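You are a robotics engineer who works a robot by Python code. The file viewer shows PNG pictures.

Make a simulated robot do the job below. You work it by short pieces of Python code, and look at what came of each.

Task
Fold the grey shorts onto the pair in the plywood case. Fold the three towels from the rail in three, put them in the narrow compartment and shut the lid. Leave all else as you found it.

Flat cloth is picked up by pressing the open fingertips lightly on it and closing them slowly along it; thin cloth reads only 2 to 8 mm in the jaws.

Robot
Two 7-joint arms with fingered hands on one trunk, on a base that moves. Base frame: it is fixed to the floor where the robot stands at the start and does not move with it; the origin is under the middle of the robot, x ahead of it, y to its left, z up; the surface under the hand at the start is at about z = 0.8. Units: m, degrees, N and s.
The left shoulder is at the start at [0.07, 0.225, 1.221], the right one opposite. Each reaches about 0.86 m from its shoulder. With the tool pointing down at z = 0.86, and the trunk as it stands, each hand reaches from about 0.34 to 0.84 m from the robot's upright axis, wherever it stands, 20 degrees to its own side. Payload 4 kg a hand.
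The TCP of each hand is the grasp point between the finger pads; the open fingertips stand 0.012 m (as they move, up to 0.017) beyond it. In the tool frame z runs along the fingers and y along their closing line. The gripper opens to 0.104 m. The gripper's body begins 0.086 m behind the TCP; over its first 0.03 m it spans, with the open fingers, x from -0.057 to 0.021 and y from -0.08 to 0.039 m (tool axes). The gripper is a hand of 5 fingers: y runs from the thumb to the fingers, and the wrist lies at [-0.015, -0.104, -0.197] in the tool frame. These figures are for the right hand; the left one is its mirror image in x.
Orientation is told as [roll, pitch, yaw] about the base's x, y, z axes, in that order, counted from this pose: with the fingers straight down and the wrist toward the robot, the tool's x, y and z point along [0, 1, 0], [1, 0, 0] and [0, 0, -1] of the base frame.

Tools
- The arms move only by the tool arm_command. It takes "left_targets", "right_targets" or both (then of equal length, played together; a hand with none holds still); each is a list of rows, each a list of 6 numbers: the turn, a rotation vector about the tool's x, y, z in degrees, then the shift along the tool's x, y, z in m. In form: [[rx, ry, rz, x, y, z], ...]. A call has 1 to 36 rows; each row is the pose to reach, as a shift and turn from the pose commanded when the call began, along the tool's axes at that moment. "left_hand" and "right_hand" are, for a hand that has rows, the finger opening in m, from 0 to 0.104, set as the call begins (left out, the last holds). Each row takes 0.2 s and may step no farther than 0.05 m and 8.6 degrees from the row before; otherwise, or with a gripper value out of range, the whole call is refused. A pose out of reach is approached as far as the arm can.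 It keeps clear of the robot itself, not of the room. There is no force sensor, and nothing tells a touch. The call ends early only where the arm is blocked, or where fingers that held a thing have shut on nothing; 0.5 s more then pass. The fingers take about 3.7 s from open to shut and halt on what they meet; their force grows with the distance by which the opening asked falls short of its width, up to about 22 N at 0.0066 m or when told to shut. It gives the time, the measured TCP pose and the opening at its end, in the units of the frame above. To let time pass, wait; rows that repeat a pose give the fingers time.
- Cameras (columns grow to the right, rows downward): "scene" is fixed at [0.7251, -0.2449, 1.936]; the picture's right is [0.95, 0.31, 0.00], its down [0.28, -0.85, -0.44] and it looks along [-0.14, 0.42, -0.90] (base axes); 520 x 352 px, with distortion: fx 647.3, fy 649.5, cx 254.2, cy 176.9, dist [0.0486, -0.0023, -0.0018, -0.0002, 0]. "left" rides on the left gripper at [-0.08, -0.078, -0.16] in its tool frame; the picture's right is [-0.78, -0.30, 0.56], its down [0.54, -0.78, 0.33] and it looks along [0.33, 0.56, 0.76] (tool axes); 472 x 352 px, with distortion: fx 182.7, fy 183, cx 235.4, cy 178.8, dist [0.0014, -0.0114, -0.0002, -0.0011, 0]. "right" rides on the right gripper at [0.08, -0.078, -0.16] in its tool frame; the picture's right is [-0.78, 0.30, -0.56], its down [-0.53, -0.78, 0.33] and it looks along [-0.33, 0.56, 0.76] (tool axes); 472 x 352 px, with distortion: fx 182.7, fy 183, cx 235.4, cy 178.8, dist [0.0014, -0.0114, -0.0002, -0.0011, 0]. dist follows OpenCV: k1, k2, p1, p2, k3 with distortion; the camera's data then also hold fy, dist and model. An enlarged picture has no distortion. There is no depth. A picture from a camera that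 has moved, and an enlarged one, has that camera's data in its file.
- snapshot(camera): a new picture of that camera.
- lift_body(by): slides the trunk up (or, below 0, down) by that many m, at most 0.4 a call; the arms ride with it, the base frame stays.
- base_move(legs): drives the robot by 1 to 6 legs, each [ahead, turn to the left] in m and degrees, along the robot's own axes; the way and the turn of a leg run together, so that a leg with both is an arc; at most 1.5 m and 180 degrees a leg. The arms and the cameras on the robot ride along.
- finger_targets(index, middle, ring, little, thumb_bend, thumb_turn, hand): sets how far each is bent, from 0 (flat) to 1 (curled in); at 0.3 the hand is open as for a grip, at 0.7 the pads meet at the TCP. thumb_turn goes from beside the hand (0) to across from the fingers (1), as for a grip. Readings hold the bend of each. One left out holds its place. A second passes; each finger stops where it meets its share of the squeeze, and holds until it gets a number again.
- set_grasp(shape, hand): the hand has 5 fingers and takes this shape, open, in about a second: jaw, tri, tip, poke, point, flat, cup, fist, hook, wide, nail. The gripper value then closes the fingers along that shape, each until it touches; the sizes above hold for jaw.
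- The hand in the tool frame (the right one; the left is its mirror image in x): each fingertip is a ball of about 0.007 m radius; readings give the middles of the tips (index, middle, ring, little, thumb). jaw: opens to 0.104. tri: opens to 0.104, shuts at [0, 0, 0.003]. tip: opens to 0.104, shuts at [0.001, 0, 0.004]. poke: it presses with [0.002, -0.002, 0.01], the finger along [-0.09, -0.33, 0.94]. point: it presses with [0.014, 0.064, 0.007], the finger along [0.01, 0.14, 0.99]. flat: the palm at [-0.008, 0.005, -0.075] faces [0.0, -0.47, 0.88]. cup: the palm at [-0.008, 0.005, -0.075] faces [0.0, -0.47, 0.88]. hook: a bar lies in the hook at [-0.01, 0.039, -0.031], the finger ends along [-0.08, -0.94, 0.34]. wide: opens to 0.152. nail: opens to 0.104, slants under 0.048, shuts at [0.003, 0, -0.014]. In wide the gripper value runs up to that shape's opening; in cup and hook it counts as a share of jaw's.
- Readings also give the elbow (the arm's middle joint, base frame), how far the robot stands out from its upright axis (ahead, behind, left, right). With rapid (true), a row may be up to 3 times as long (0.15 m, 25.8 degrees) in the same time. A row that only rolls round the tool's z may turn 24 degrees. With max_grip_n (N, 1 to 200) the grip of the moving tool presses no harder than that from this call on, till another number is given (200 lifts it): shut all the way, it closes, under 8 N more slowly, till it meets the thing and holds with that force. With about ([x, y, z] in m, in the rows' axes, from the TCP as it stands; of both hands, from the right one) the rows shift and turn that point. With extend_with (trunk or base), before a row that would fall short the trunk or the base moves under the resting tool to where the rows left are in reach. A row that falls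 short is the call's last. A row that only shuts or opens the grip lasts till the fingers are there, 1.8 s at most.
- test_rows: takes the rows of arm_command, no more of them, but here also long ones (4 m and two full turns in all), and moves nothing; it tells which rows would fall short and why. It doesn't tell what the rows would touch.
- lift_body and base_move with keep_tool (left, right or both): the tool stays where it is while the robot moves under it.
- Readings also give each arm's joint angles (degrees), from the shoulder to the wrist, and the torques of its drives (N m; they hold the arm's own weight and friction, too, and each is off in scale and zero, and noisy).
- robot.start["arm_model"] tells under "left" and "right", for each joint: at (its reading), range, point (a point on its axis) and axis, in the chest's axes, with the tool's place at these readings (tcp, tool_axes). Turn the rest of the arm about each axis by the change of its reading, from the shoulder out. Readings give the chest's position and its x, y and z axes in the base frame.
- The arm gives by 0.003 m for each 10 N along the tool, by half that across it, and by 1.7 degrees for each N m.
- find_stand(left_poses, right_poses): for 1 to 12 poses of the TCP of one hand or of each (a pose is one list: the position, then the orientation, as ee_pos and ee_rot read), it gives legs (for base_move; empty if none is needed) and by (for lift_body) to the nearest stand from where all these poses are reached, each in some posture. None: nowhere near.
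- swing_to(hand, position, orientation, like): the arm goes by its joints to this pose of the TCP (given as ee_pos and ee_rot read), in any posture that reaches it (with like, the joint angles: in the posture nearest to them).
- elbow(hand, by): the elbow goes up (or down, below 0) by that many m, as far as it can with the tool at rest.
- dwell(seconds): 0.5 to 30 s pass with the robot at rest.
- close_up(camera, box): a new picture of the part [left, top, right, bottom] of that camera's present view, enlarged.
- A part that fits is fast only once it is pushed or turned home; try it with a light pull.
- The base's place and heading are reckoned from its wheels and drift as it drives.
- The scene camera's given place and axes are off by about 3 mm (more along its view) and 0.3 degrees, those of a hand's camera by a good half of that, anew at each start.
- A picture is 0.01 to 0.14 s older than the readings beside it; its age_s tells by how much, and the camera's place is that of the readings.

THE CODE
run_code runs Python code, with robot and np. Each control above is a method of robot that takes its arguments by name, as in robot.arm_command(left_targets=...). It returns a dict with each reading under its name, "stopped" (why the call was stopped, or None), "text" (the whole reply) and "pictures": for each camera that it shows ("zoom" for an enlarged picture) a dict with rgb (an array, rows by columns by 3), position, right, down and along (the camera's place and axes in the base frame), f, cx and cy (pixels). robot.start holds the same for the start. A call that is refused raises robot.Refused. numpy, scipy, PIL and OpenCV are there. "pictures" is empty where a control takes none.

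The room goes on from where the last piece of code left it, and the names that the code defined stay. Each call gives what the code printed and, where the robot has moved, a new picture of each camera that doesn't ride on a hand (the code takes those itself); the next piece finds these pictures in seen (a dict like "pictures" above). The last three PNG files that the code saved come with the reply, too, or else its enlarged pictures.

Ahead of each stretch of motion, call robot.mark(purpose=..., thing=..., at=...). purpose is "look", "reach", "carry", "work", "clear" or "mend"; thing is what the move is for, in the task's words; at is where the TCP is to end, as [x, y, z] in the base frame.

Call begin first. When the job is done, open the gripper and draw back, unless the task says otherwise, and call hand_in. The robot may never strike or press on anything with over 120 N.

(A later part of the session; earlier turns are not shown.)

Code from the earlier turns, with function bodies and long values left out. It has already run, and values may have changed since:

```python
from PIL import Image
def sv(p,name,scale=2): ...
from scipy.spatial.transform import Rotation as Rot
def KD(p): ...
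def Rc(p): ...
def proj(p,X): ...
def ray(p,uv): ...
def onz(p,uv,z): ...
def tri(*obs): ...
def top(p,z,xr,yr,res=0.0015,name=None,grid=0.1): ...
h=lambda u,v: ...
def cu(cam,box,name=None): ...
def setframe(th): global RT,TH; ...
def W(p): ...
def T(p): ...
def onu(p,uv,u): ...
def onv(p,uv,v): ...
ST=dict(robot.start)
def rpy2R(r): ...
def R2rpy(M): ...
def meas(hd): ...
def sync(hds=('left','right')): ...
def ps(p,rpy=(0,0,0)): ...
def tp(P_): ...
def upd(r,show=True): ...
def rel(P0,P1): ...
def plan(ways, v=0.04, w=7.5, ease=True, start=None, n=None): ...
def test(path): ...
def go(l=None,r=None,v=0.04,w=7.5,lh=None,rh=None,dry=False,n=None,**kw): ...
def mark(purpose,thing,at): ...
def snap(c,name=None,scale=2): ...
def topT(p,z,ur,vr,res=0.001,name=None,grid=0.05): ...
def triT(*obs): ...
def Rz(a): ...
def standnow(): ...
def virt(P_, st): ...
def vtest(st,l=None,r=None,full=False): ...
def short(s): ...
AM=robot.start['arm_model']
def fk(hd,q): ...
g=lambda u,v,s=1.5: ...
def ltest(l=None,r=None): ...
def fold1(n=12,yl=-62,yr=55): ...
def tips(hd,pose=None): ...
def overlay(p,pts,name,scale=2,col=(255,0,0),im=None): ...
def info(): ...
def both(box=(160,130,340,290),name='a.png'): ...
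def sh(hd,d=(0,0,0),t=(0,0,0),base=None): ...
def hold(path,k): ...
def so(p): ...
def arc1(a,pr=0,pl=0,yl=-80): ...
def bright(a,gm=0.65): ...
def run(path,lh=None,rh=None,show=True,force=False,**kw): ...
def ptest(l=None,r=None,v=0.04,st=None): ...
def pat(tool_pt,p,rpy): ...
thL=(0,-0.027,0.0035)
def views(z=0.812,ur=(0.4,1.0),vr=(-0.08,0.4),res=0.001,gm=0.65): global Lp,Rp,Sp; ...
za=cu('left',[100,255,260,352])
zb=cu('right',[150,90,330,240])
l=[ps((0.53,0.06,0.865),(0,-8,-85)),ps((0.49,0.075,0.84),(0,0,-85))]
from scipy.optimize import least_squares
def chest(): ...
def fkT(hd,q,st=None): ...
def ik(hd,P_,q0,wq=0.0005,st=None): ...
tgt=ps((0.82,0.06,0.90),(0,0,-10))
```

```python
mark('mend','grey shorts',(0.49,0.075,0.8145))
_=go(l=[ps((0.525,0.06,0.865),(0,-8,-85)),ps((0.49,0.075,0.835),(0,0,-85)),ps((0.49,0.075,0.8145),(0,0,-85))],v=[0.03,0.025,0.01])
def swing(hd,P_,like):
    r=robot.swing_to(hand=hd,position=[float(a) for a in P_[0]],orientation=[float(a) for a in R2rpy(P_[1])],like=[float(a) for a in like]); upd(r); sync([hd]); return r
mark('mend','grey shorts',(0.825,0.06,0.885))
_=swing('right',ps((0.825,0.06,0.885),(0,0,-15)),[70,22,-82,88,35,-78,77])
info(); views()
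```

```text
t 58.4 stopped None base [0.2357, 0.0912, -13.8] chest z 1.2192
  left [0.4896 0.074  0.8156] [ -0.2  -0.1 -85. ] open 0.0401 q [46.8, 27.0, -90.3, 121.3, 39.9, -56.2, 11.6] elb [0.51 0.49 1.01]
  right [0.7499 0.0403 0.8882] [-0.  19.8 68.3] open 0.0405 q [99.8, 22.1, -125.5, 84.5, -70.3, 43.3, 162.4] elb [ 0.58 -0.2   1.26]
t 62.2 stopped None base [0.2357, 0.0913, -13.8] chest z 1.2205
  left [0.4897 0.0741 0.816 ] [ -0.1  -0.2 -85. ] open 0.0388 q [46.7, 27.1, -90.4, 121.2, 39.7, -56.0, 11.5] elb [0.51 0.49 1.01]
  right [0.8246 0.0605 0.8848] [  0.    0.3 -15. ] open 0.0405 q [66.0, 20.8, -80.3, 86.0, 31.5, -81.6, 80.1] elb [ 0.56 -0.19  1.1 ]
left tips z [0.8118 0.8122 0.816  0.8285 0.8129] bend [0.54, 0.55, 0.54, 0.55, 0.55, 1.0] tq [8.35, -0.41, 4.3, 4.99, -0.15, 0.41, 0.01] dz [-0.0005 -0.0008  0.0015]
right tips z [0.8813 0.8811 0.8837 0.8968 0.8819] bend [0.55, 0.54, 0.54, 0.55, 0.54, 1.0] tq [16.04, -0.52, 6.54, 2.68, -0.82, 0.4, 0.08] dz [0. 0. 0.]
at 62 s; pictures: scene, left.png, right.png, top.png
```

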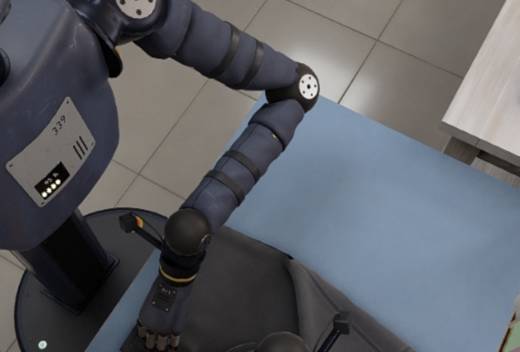

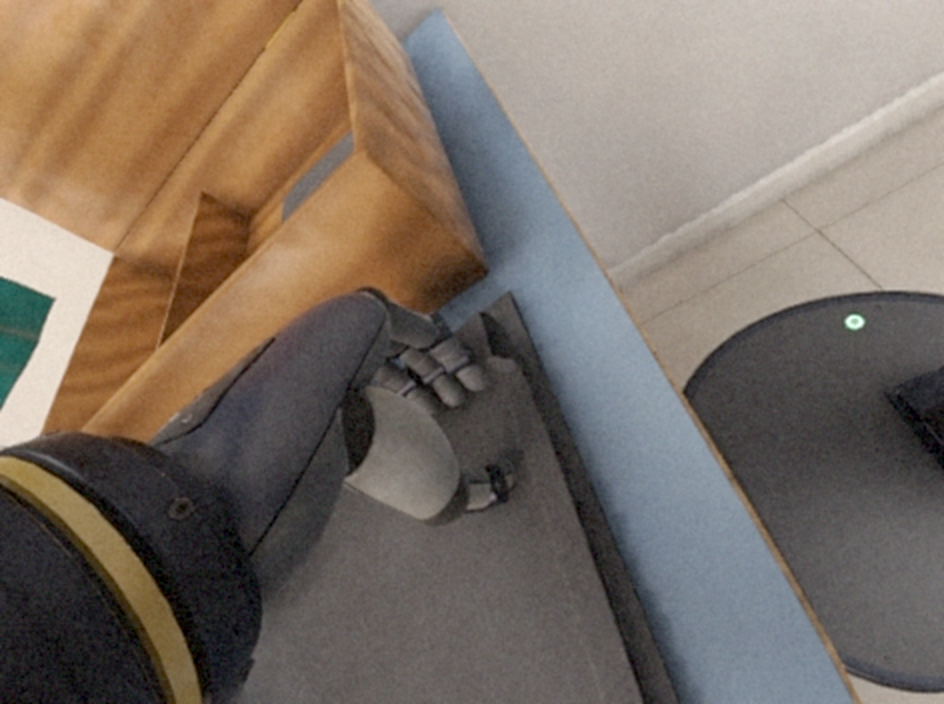

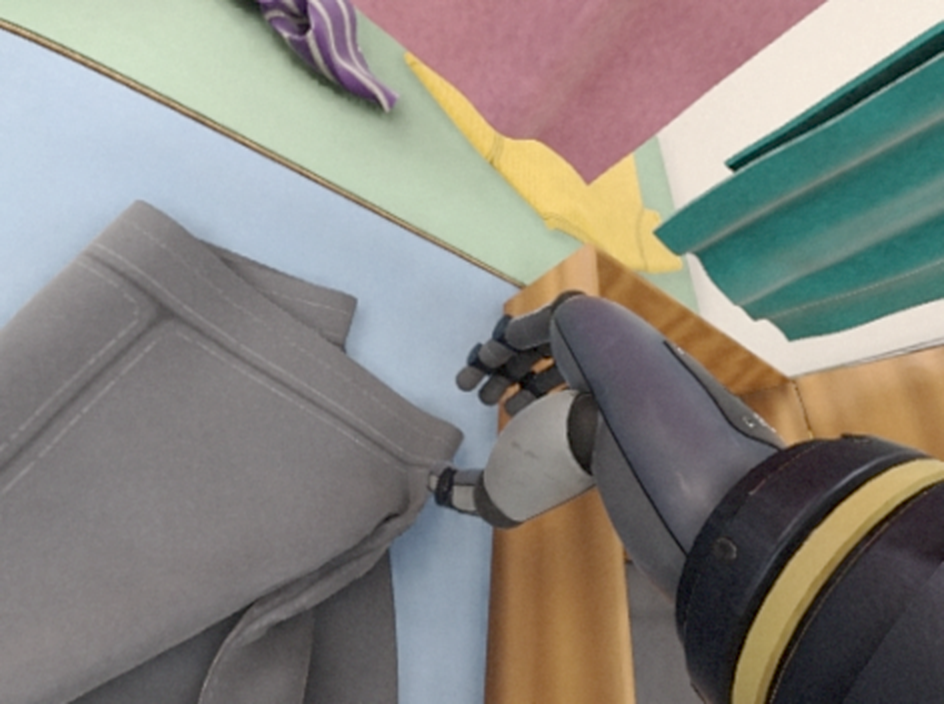

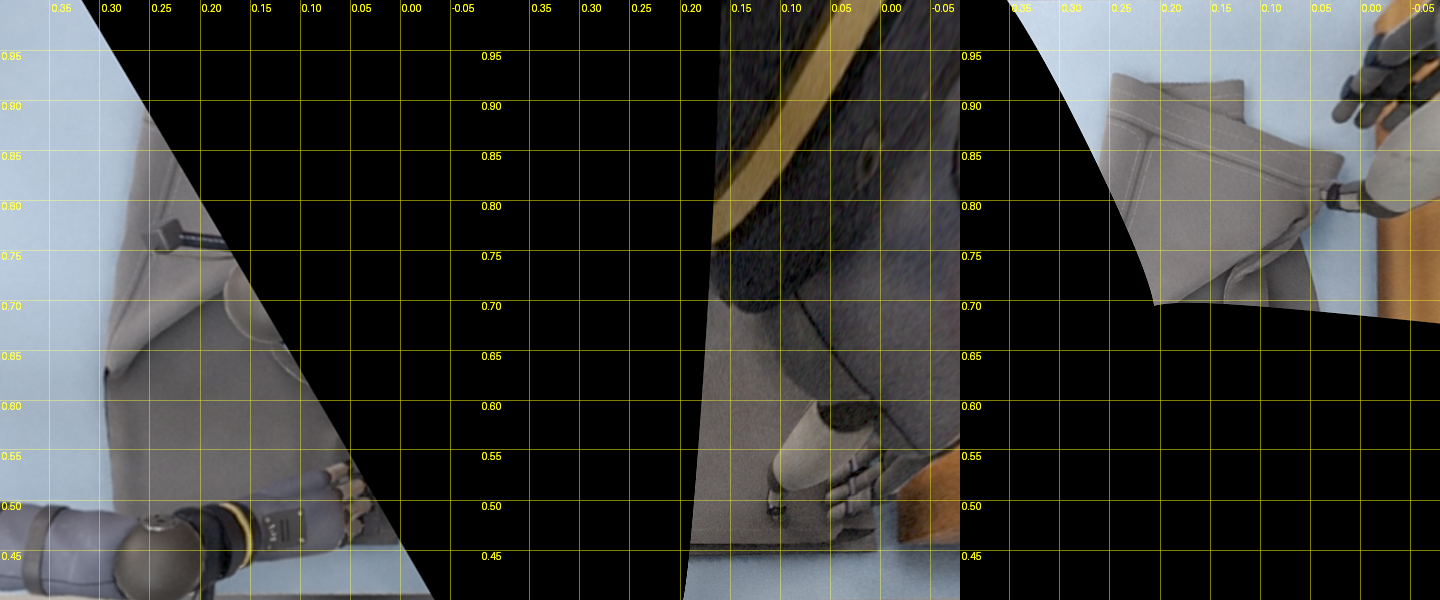

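```python
za=cu('left',[205,135,305,235]); bright(za['rgb'],0.55).resize((944,702),Image.LANCZOS).save('a.png')
zb=cu('right',[20,90,250,280]); bright(zb['rgb'],0.65).resize((944,702),Image.LANCZOS).save('b.png')
zc=cu('right',[40,230,230,352]); bright(zc['rgb'],0.65).resize((944,702),Image.LANCZOS).save('c.png')
```

```text
at 62 s; pictures: a.png, b.png, c.png
```

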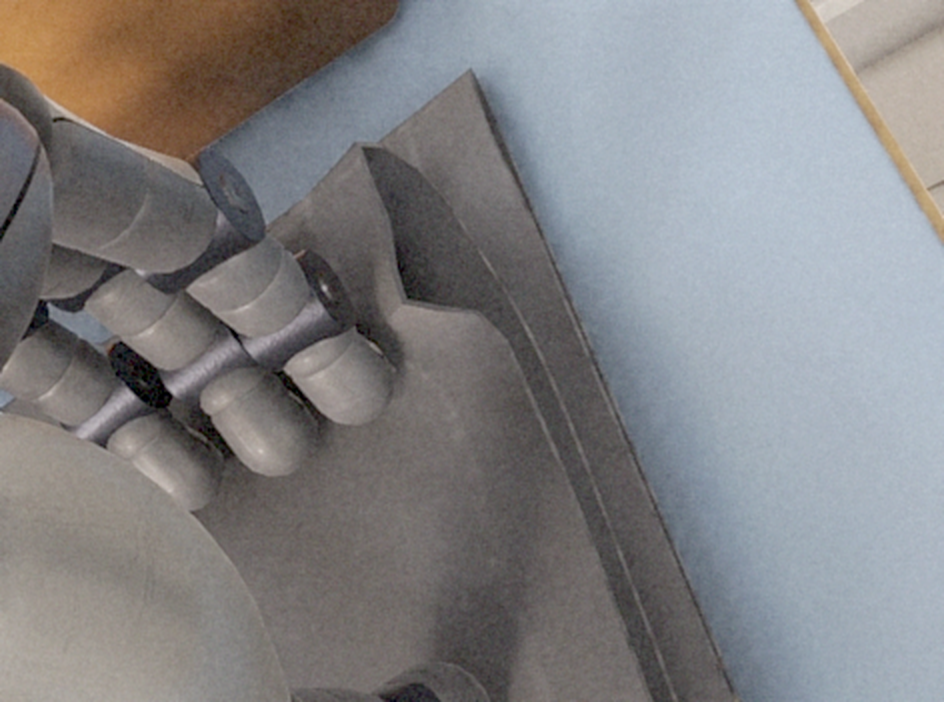

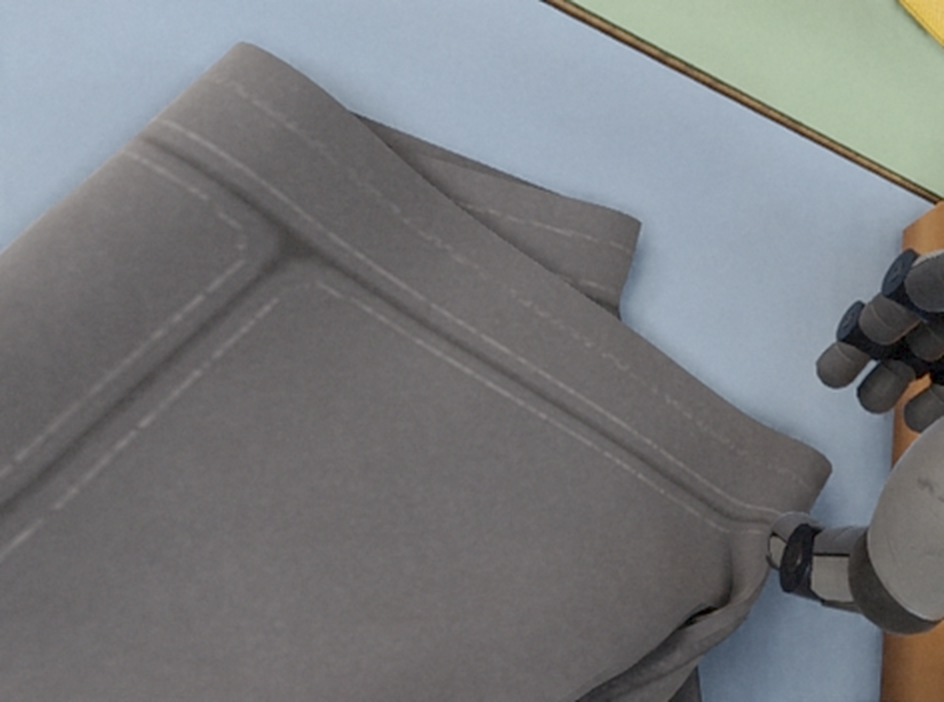

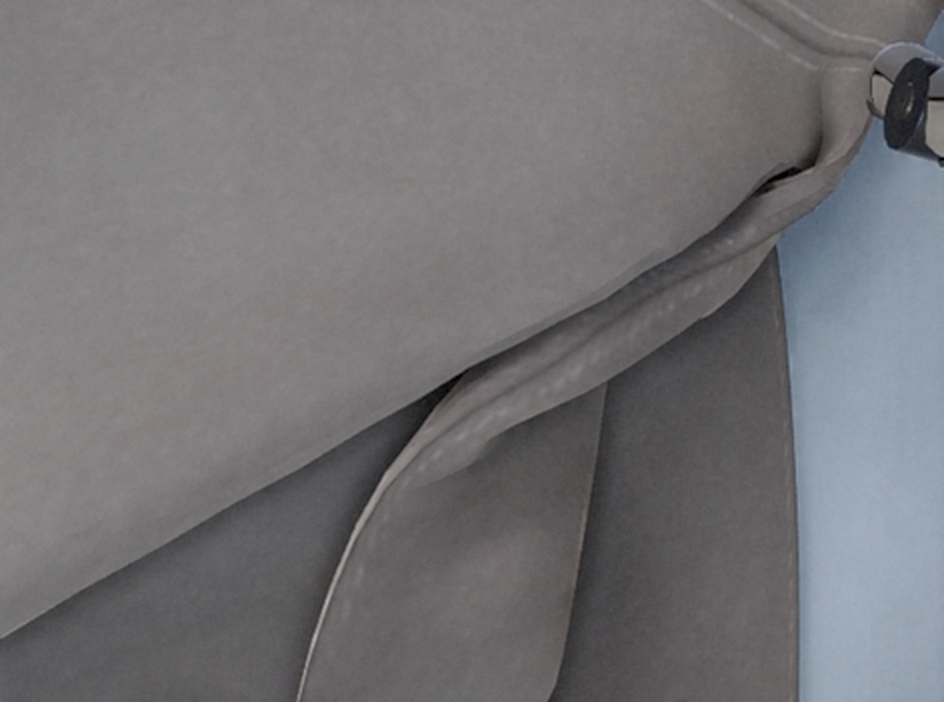

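```python
o=(-5,2,-18)
mark('mend','grey shorts',(0.835,0.046,0.811))
_=go(r=[ps((0.835,0.046,0.835),o),ps((0.835,0.046,0.8105),o)],v=[0.025,0.01],rh=0.043); info()
_=cu('right',(160,130,340,290),'a.png')
```

```text
t 63.9 stopped None base [0.2357, 0.0913, -13.8] chest z 1.2206
  left [0.4889 0.0739 0.8153] [ -0.1  -0.1 -85. ] open 0.0296 q [46.6, 27.1, -90.4, 121.2, 39.7, -56.0, 11.5] elb [0.51 0.49 1.01]
  right [0.8365 0.0455 0.8132] [ -4.8   1.5 -17.9] open 0.0422 q [61.6, 15.7, -82.6, 72.5, 27.9, -77.1, 78.9] elb [ 0.56 -0.16  1.07]
left tips z [0.8117 0.8124 0.815  0.8267 0.8127] bend [0.6, 0.58, 0.61, 0.61, 0.6, 1.0] tq [9.18, -0.56, 5.0, 5.1, -0.1, 0.29, -0.06] dz [-0.0013 -0.0008  0.0008]
right tips z [0.8078 0.8089 0.8139 0.8277 0.81  ] bend [0.54, 0.54, 0.53, 0.53, 0.54, 1.0] tq [14.02, -1.22, 4.49, 2.65, -0.31, 0.26, 0.11] dz [ 0.0013 -0.0008  0.0027]
at 64 s; pictures: scene, a.png
```

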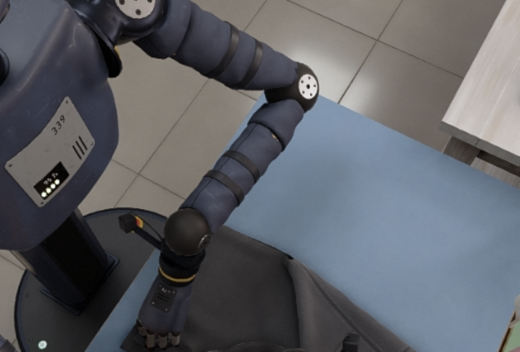

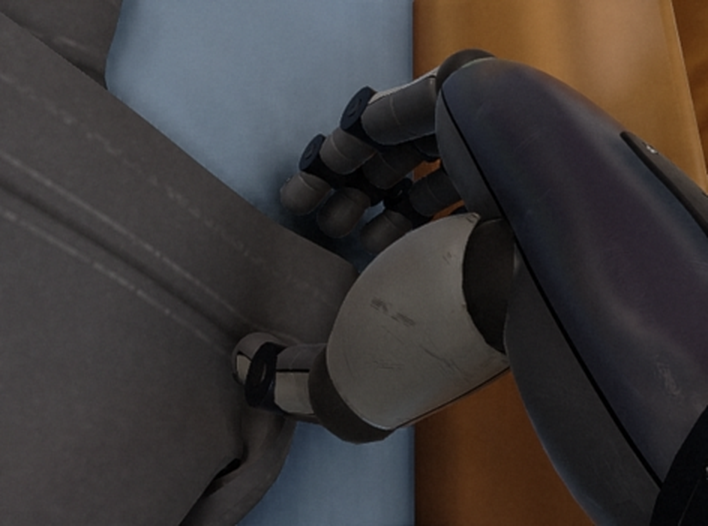

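```python
path=hold(plan({'right':[sh('right',t=(0,-0.016,0))]},n=8,ease=False),2)
_=run(path,rh=0.0,show=False); print(ST['right_opening'],ST['right_fingertips'])
za=cu('right',(180,150,300,270),'a.png')
_=go(r=[sh('right',d=(0.003,0.01,0.025)),ps((0.845,0.10,0.868),(-3,0,-10))],v=0.02)
views()
```

```text
0.0 [[0.0068, 0.0049, 0.0052], [-0.0118, 0.002, 0.0039], [-0.0288, 0.0004, 0.0004], [-0.0432, 0.0019, -0.0112], [-0.0013, -0.0101, 0.0024]]
t 68.4 stopped None base [0.2357, 0.0913, -13.8] chest z 1.221
  left [0.4891 0.0739 0.8157] [ -0.2  -0.1 -85.1] open 0.0255 q [46.6, 27.1, -90.4, 121.1, 39.7, -56.0, 11.5] elb [0.51 0.49 1.01]
  right [0.8458 0.0997 0.8681] [ -2.9  -0.3 -10. ] open 0.0 q [65.9, 12.3, -81.3, 74.7, 29.9, -77.7, 74.1] elb [ 0.57 -0.14  1.09]
at 68 s; pictures: scene, left.png, right.png, top.png
```

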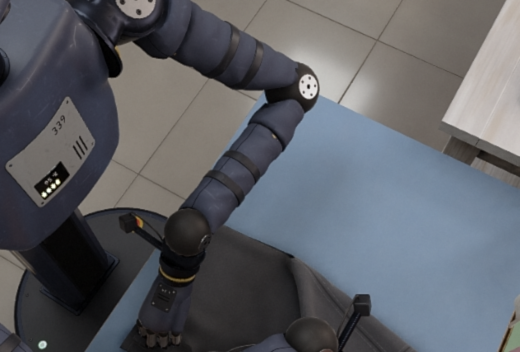

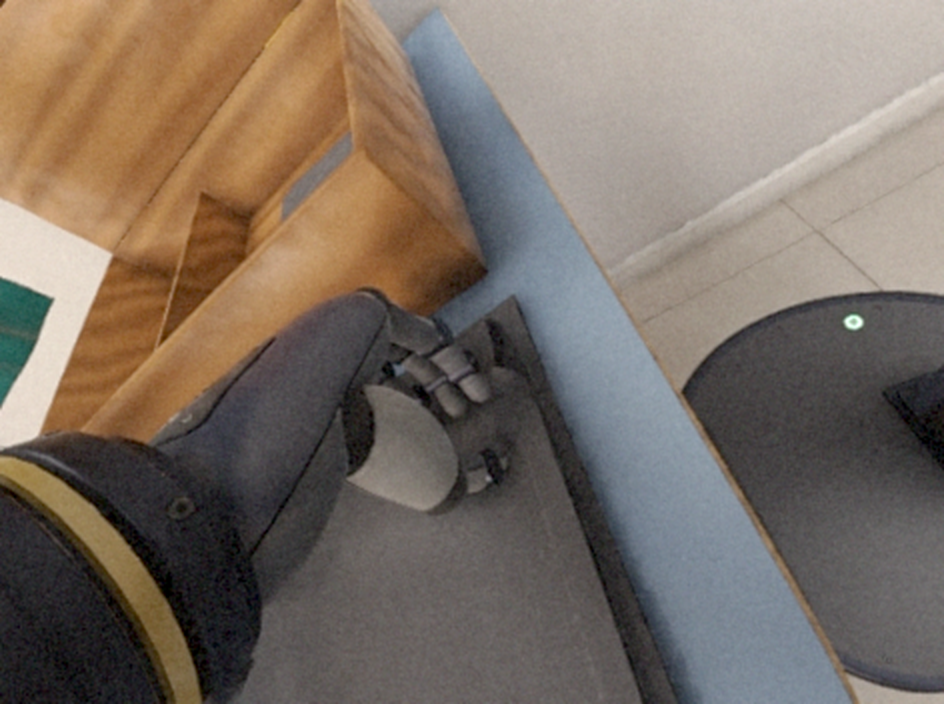

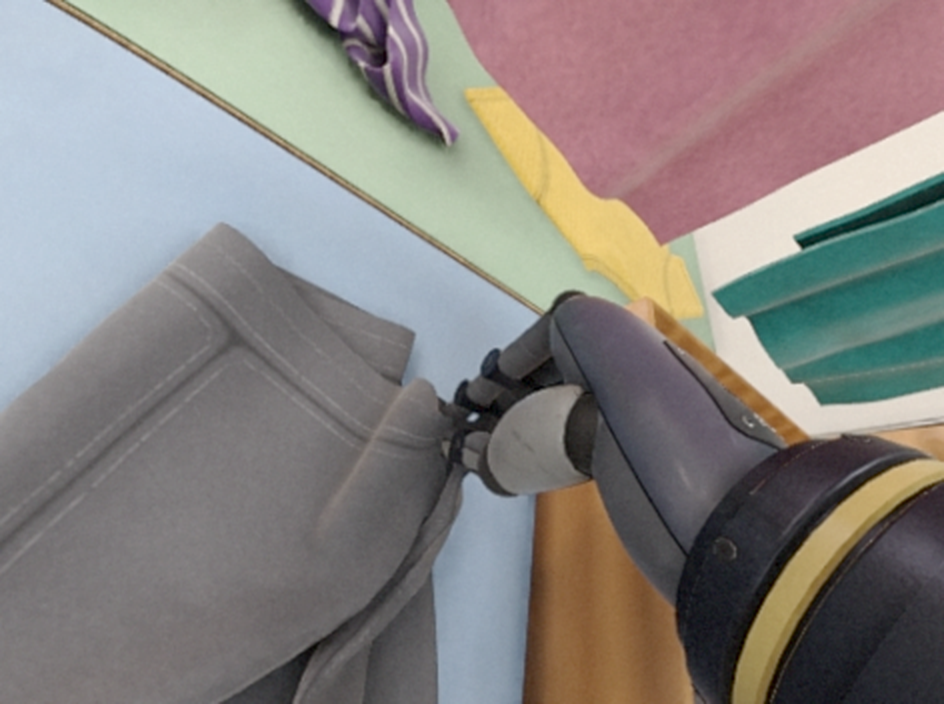

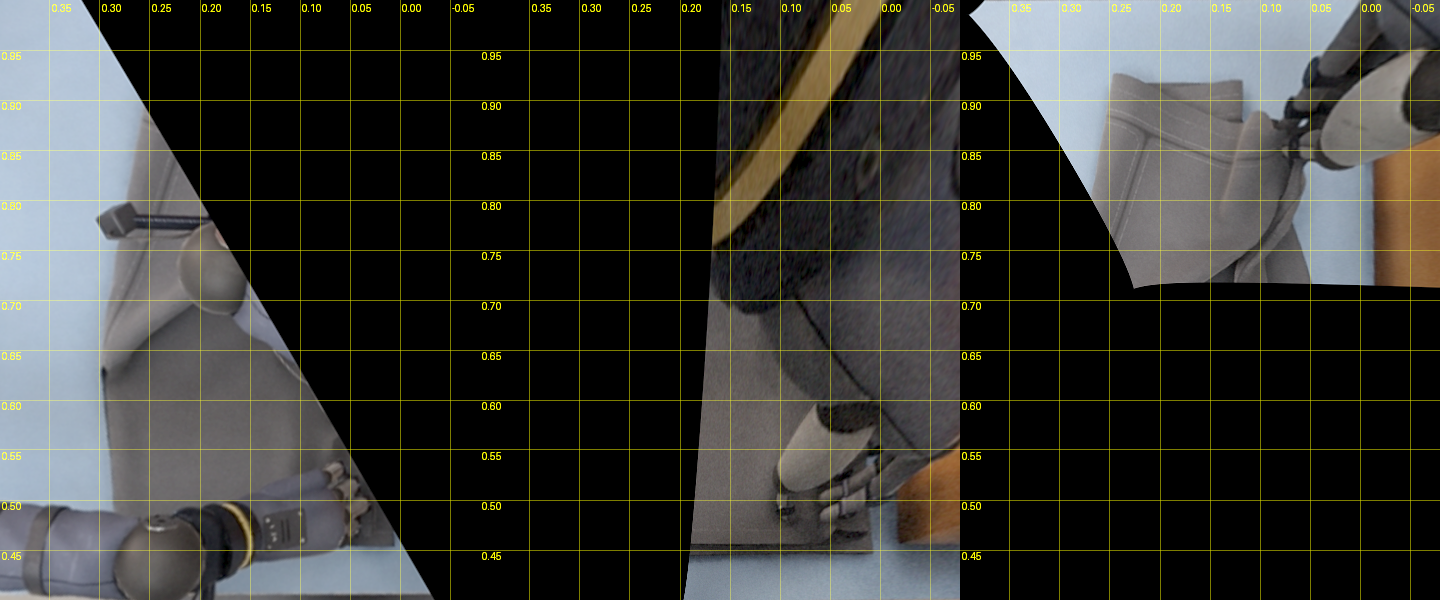

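```python
mark('mend','grey shorts',(0.487,0.035,0.82))
l=[sh('left',d=(0,0,0.014)),pat(thL,(0.486,0.064,0.828),(0,-10,-85)),pat(thL,(0.486,0.062,0.811),(0,-10,-85))]
_=go(l=l,v=[0.01,0.012,0.008],lh=0.042); info(); print(T(tips('left')).round(3))
za=cu('left',[205,135,305,265]); bright(za['rgb'],0.55).resize((944,702),Image.LANCZOS).save('a.png')
```

```text
t 70.5 stopped None base [0.2357, 0.0913, -13.8] chest z 1.221
  left [0.4874 0.0355 0.8202] [  0.  -10.1 -85.1] open 0.0428 q [42.2, 25.9, -88.8, 118.9, 35.2, -46.4, 10.4] elb [0.49 0.48 1.  ]
  right [0.8457 0.1002 0.8682] [ -2.9  -0.3 -10. ] open 0.0 q [65.9, 12.3, -81.3, 74.8, 29.8, -77.7, 74.1] elb [ 0.57 -0.14  1.09]
left tips z [0.8205 0.8215 0.8246 0.8377 0.8119] bend [0.54, 0.54, 0.54, 0.53, 0.53, 1.0] tq [8.71, -1.61, 4.67, 5.02, -0.11, 0.66, -0.07] dz [-0.001  -0.0004  0.0011]
right tips z [0.8627 0.8649 0.8693 0.8825 0.8645] bend [0.69, 0.71, 0.72, 0.72, 0.69, 1.0] tq [16.95, -2.06, 6.25, 2.73, -0.77, 0.33, 0.1] dz [0.0007 0.     0.0002]
[[0.484 0.006 0.821]
 [0.502 0.008 0.821]
 [0.516 0.009 0.825]
 [0.532 0.011 0.838]
 [0.485 0.064 0.812]]
at 70 s; pictures: scene, a.png
```

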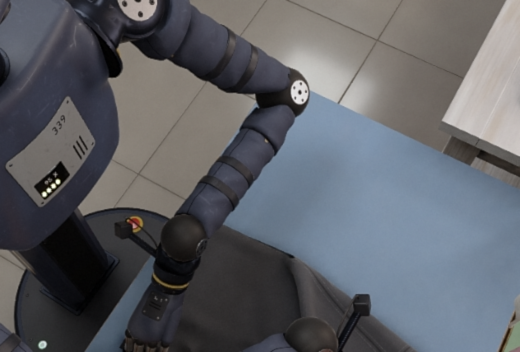

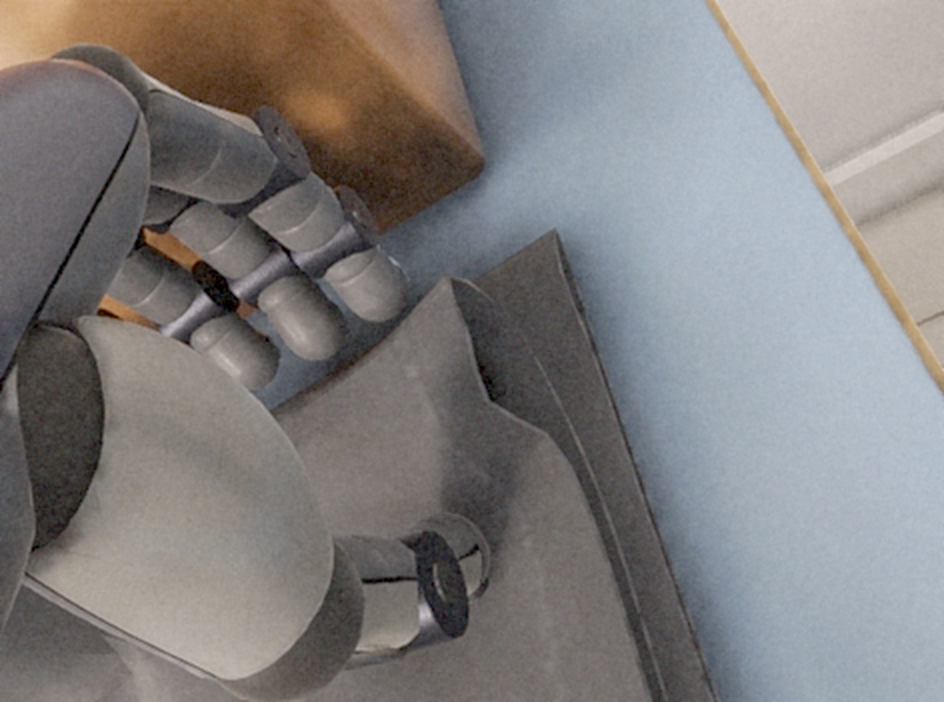

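```python
print(onu(za,[h(445,278)],0.458),T(onz(za,[h(555,230)],0.805)))
for z in (0.81,0.815,0.82): print(z,T(onz(za,[h(445,278),h(400,322),h(340,375)],z)).round(3).tolist())
seq=[]
for k in range(1,9):
    op=max(0.002,0.042-0.0055*k); pit=-10+ 4*min(1,k/2)
    seq.append(pat((0,-(op/2+0.007),0.0035),(0.486,0.062,0.811),(0,pit,-85)))
_=run({'left':seq+[seq[-1]]*2},lh=0.0,show=False); print(ST['left_opening'],ST['left_fingertips'])
za=cu('left',[205,135,305,265]); bright(za['rgb'],0.55).resize((944,702),Image.LANCZOS).save('a.png')
_=go(l=[sh('left',d=(0.002,0.008,0.03))],v=0.012)
za=cu('left',[190,135,310,275]); bright(za['rgb'],0.55).resize((944,702),Image.LANCZOS).save('b.png')
```

```text
[[0.458  0.0294 0.841 ]] [[0.4478 0.0022 0.805 ]]
0.81 [[0.473, 0.003, 0.81], [0.486, 0.008, 0.81], [0.504, 0.013, 0.81]]
0.815 [[0.471, 0.007, 0.815], [0.483, 0.012, 0.815], [0.5, 0.017, 0.815]]
0.82 [[0.468, 0.012, 0.82], [0.48, 0.016, 0.82], [0.497, 0.021, 0.82]]
0.0 [[-0.0026, 0.0043, 0.0033], [0.0109, 0.004, 0.0043], [0.028, -0.0002, 0.001], [0.0433, 0.0011, -0.0117], [0.002, -0.0096, 0.0038]]
t 74.4 stopped None base [0.2357, 0.0913, -13.8] chest z 1.2216
  left [0.4885 0.0616 0.8455] [  0.   -6.2 -85.1] open 0.0 q [46.5, 28.4, -88.3, 124.5, 39.2, -52.8, 12.2] elb [0.5  0.5  1.02]
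  right [0.8459 0.1    0.8681] [ -2.9  -0.3 -10. ] open 0.0 q [65.9, 12.3, -81.4, 74.8, 29.8, -77.6, 74.2] elb [ 0.57 -0.14  1.09]
at 74 s; pictures: scene, a.png, b.png
```

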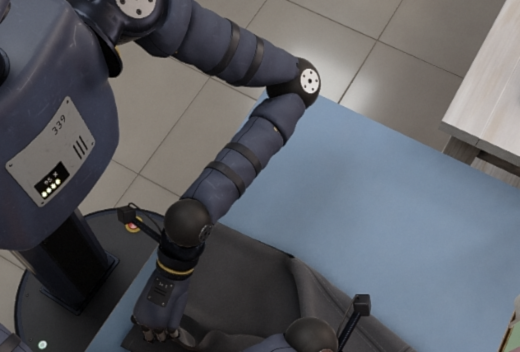

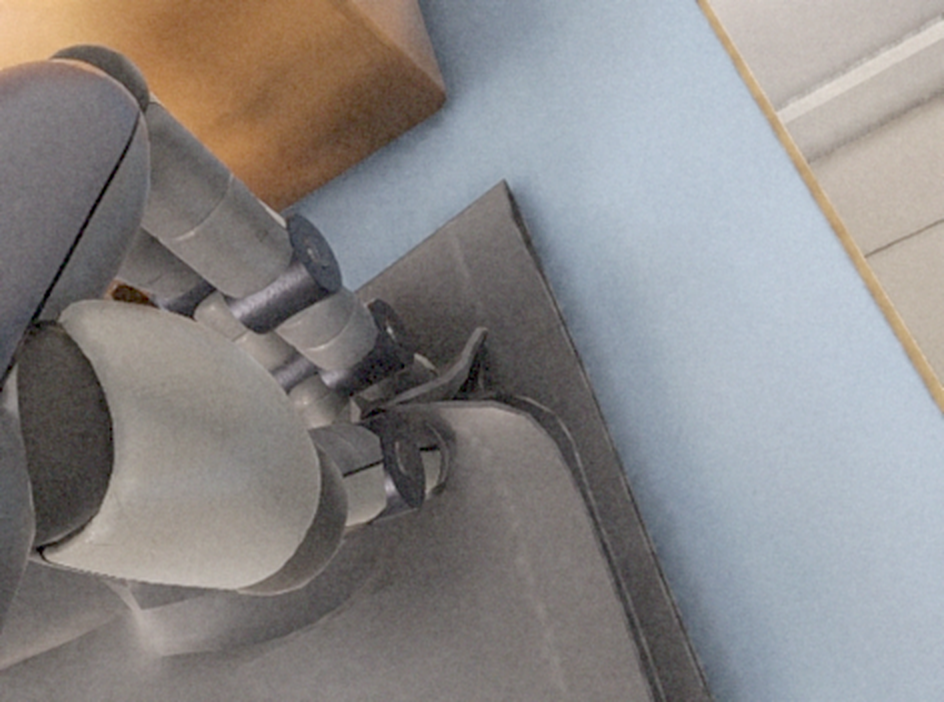

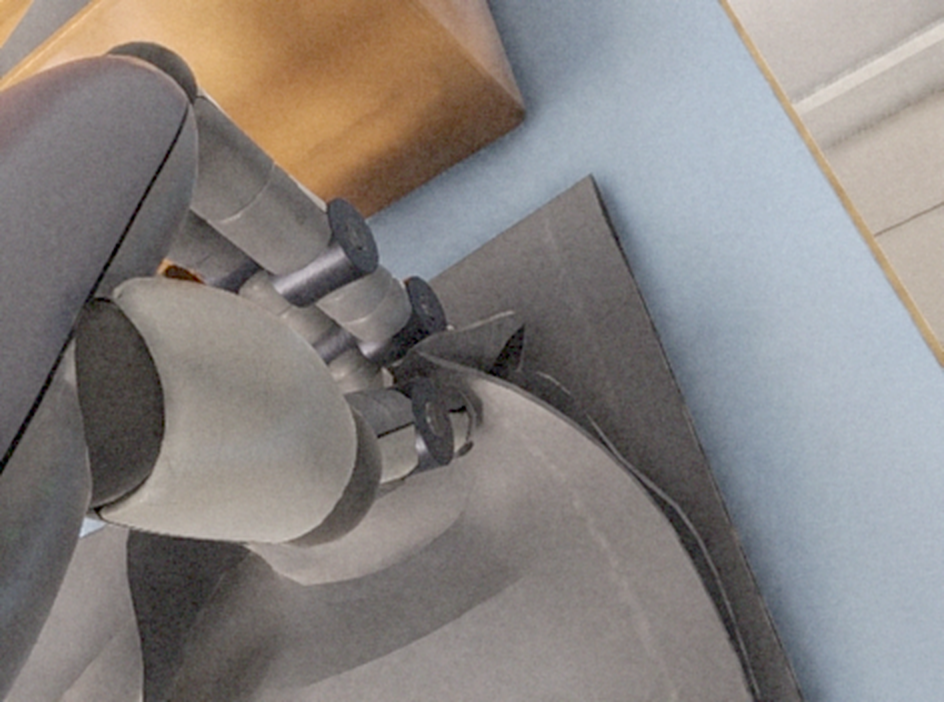

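```python
l=[ps((0.487,0.125,0.915),(0,8,-85)),ps((0.488,0.225,0.995),(0,28,-88))]
r=[ps((0.862,0.19,0.925),(0,-8,3)),ps((0.865,0.325,0.972),(0,-18,15))]
mark('mend','grey shorts',(0.865,0.325,0.972))
_=go(l=l,r=r,v=0.03)
views(z=0.808)
```

```text
t 76.9 stopped None base [0.2357, 0.0913, -13.8] chest z 1.2211
  left [0.4879 0.2252 0.9953] [ -0.2  27.7 -88.2] open 0.0 q [76.1, 34.0, -77.5, 139.6, 83.4, -92.8, 16.9] elb [0.56 0.52 1.16]
  right [0.8652 0.3247 0.9717] [ -0.4 -18.1  15.1] open 0.0 q [76.0, -10.7, -87.2, 59.8, 24.9, -60.0, 69.4] elb [ 0.58 -0.01  1.14]
at 77 s; pictures: scene, left.png, right.png, top.png
```

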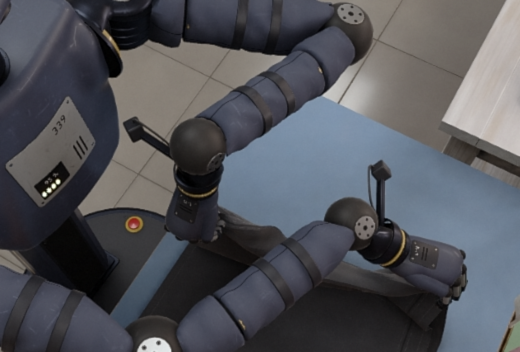

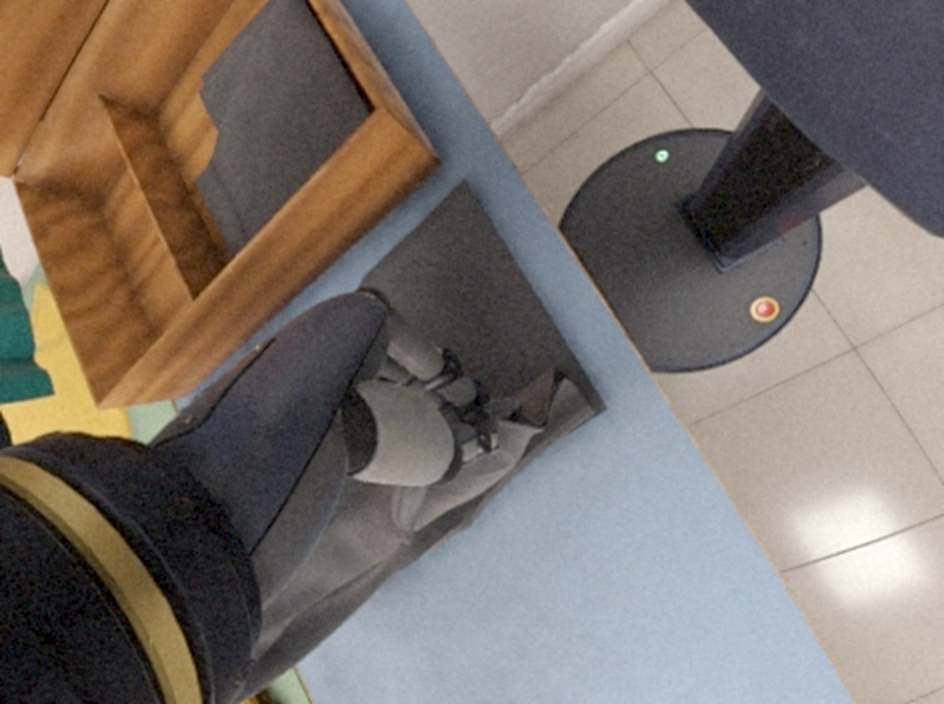

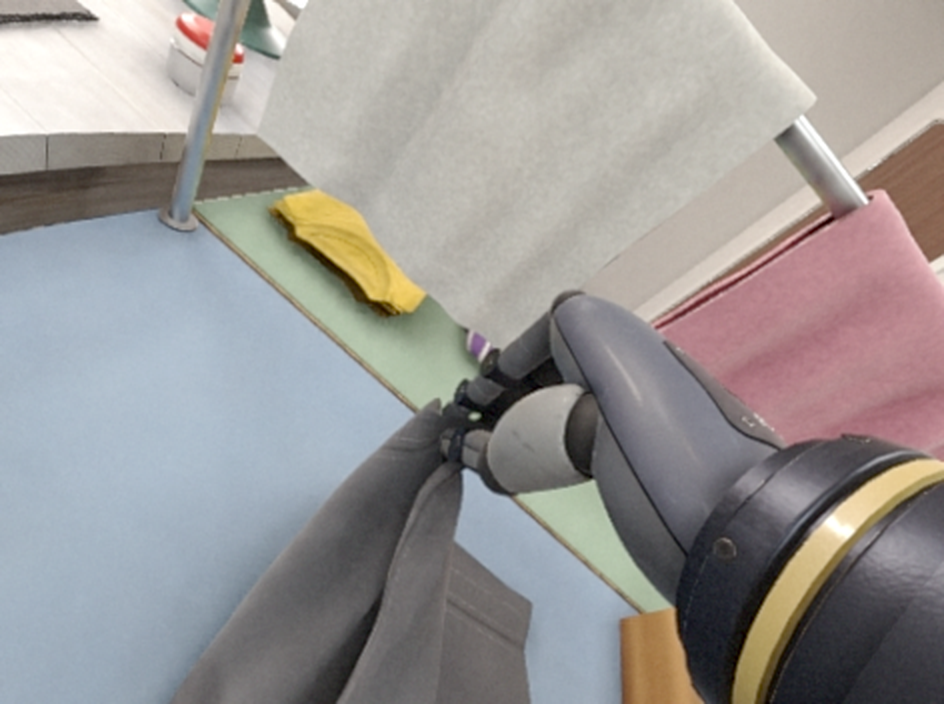

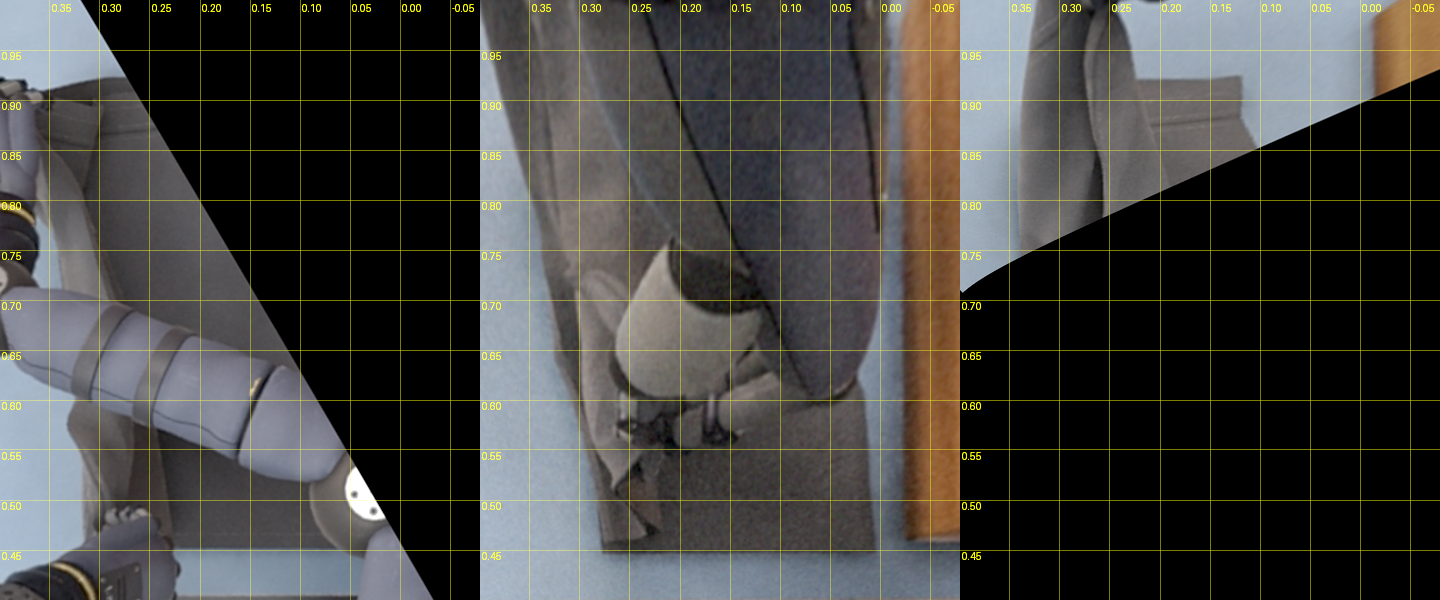

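```python
l=[ps((0.487,0.18,0.965),(0,28,-87)),ps((0.485,0.125,0.92),(0,28,-86)),ps((0.483,0.082,0.875),(0,28,-85)),ps((0.482,0.058,0.842),(0,25,-85))]
r=[ps((0.872,0.28,0.962),(6,-14,12)),ps((0.88,0.22,0.925),(14,-10,10)),ps((0.885,0.172,0.878),(20,-6,8)),ps((0.888,0.148,0.84),(22,-5,8))]
mark('work','grey shorts',(0.888,0.148,0.84))
_=go(l=l,r=r,v=0.025)
views()
```

```text
t 80.1 stopped None base [0.2357, 0.0912, -13.8] chest z 1.221
  left [0.4817 0.0574 0.8417] [  0.   25.2 -85.1] open 0.0 q [61.5, 5.8, -95.9, 111.2, 55.9, -81.5, 22.8] elb [0.57 0.37 1.06]
  right [0.889  0.1477 0.8403] [21.9 -5.4  8.1] open 0.0 q [62.8, 15.4, -81.8, 62.7, 47.3, -33.9, 56.2] elb [ 0.56 -0.16  1.08]
at 80 s; pictures: scene, left.png, right.png, top.png
```

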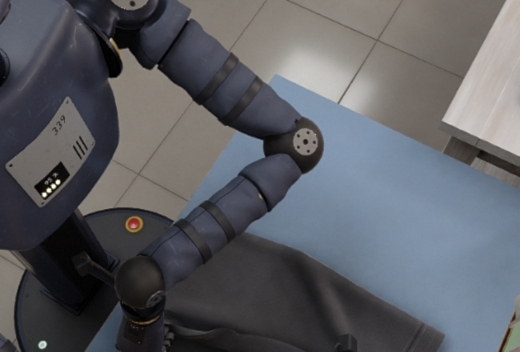

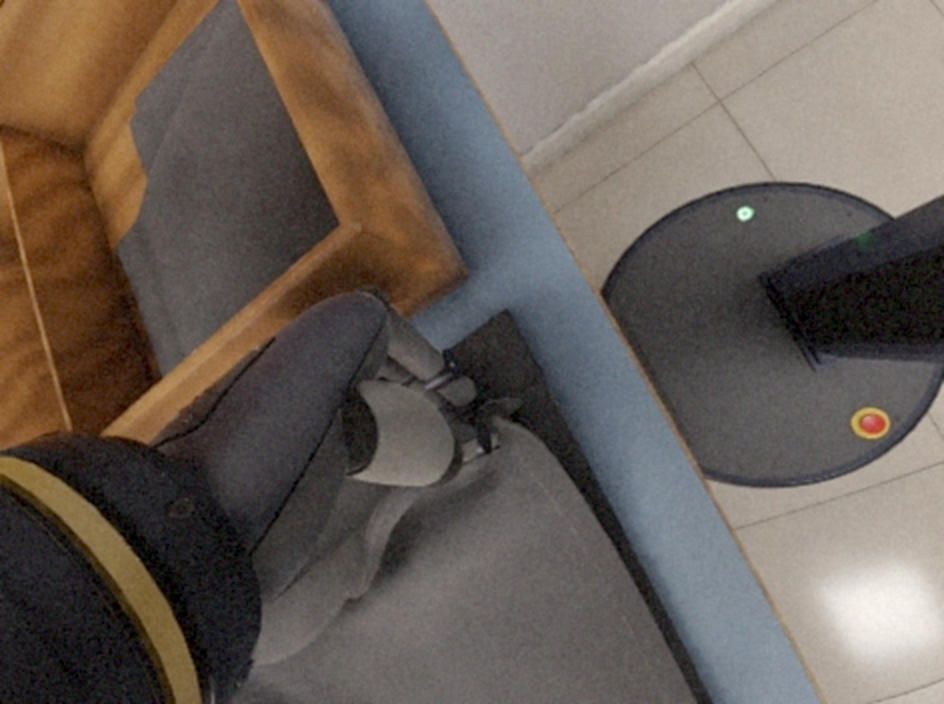

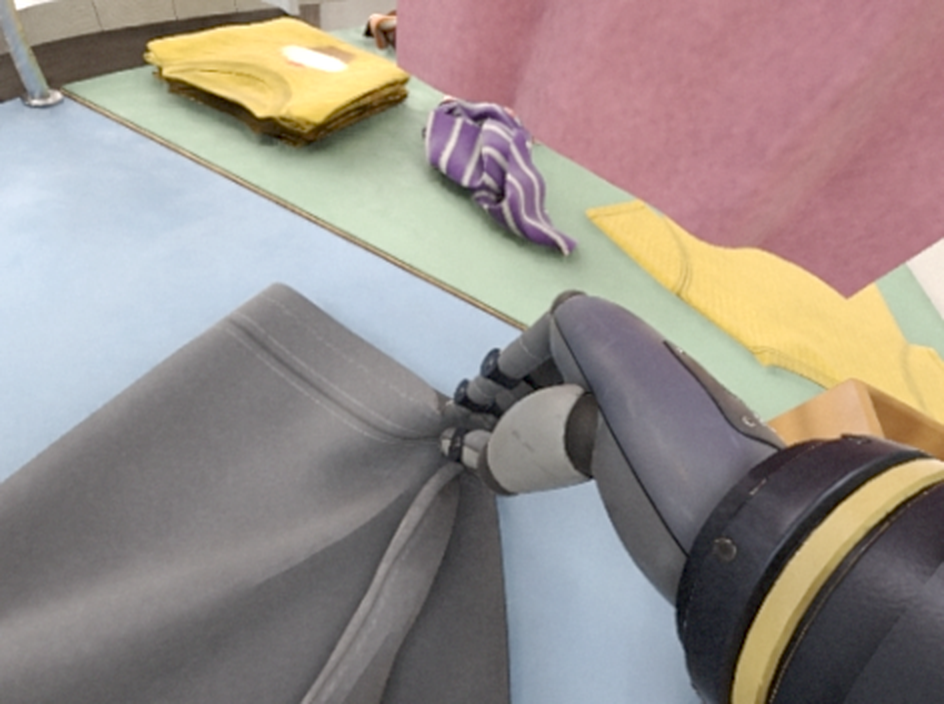

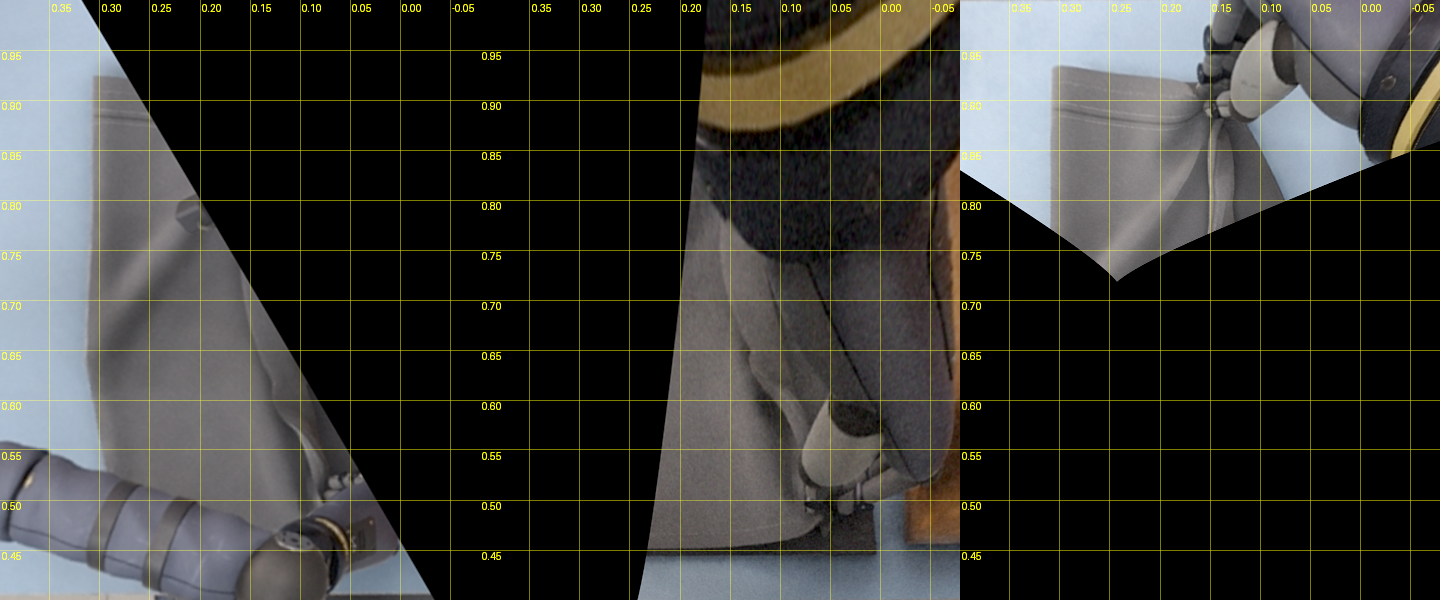

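```python
_=go(l=[ps((0.481,0.05,0.826),(0,5,-85))],r=[ps((0.891,0.143,0.829),(8,-4,5))],v=0.012,show=False)
_=run(hold(plan({'left':[sh('left',d=(0,0,0.002))]},n=1,ease=False),3),lh=0.036,show=False)
thL=(0,-0.025,0.0035)
l=[pat(thL,(0.495,0.082,0.821),(0,-10,-85)),pat(thL,(0.57,0.10,0.818),(0,-20,-85)),pat(thL,(0.645,0.118,0.818),(0,-22,-85)),pat(thL,(0.682,0.092,0.82),(0,-22,-85)),pat(thL,(0.692,0.05,0.832),(0,-22,-85)),pat(thL,(0.69,0.05,0.865),(0,-22,-85))]
print(ptest(l,None,0.02))
views()
```

```text
OK
at 83 s; pictures: scene, left.png, right.png, top.png
```

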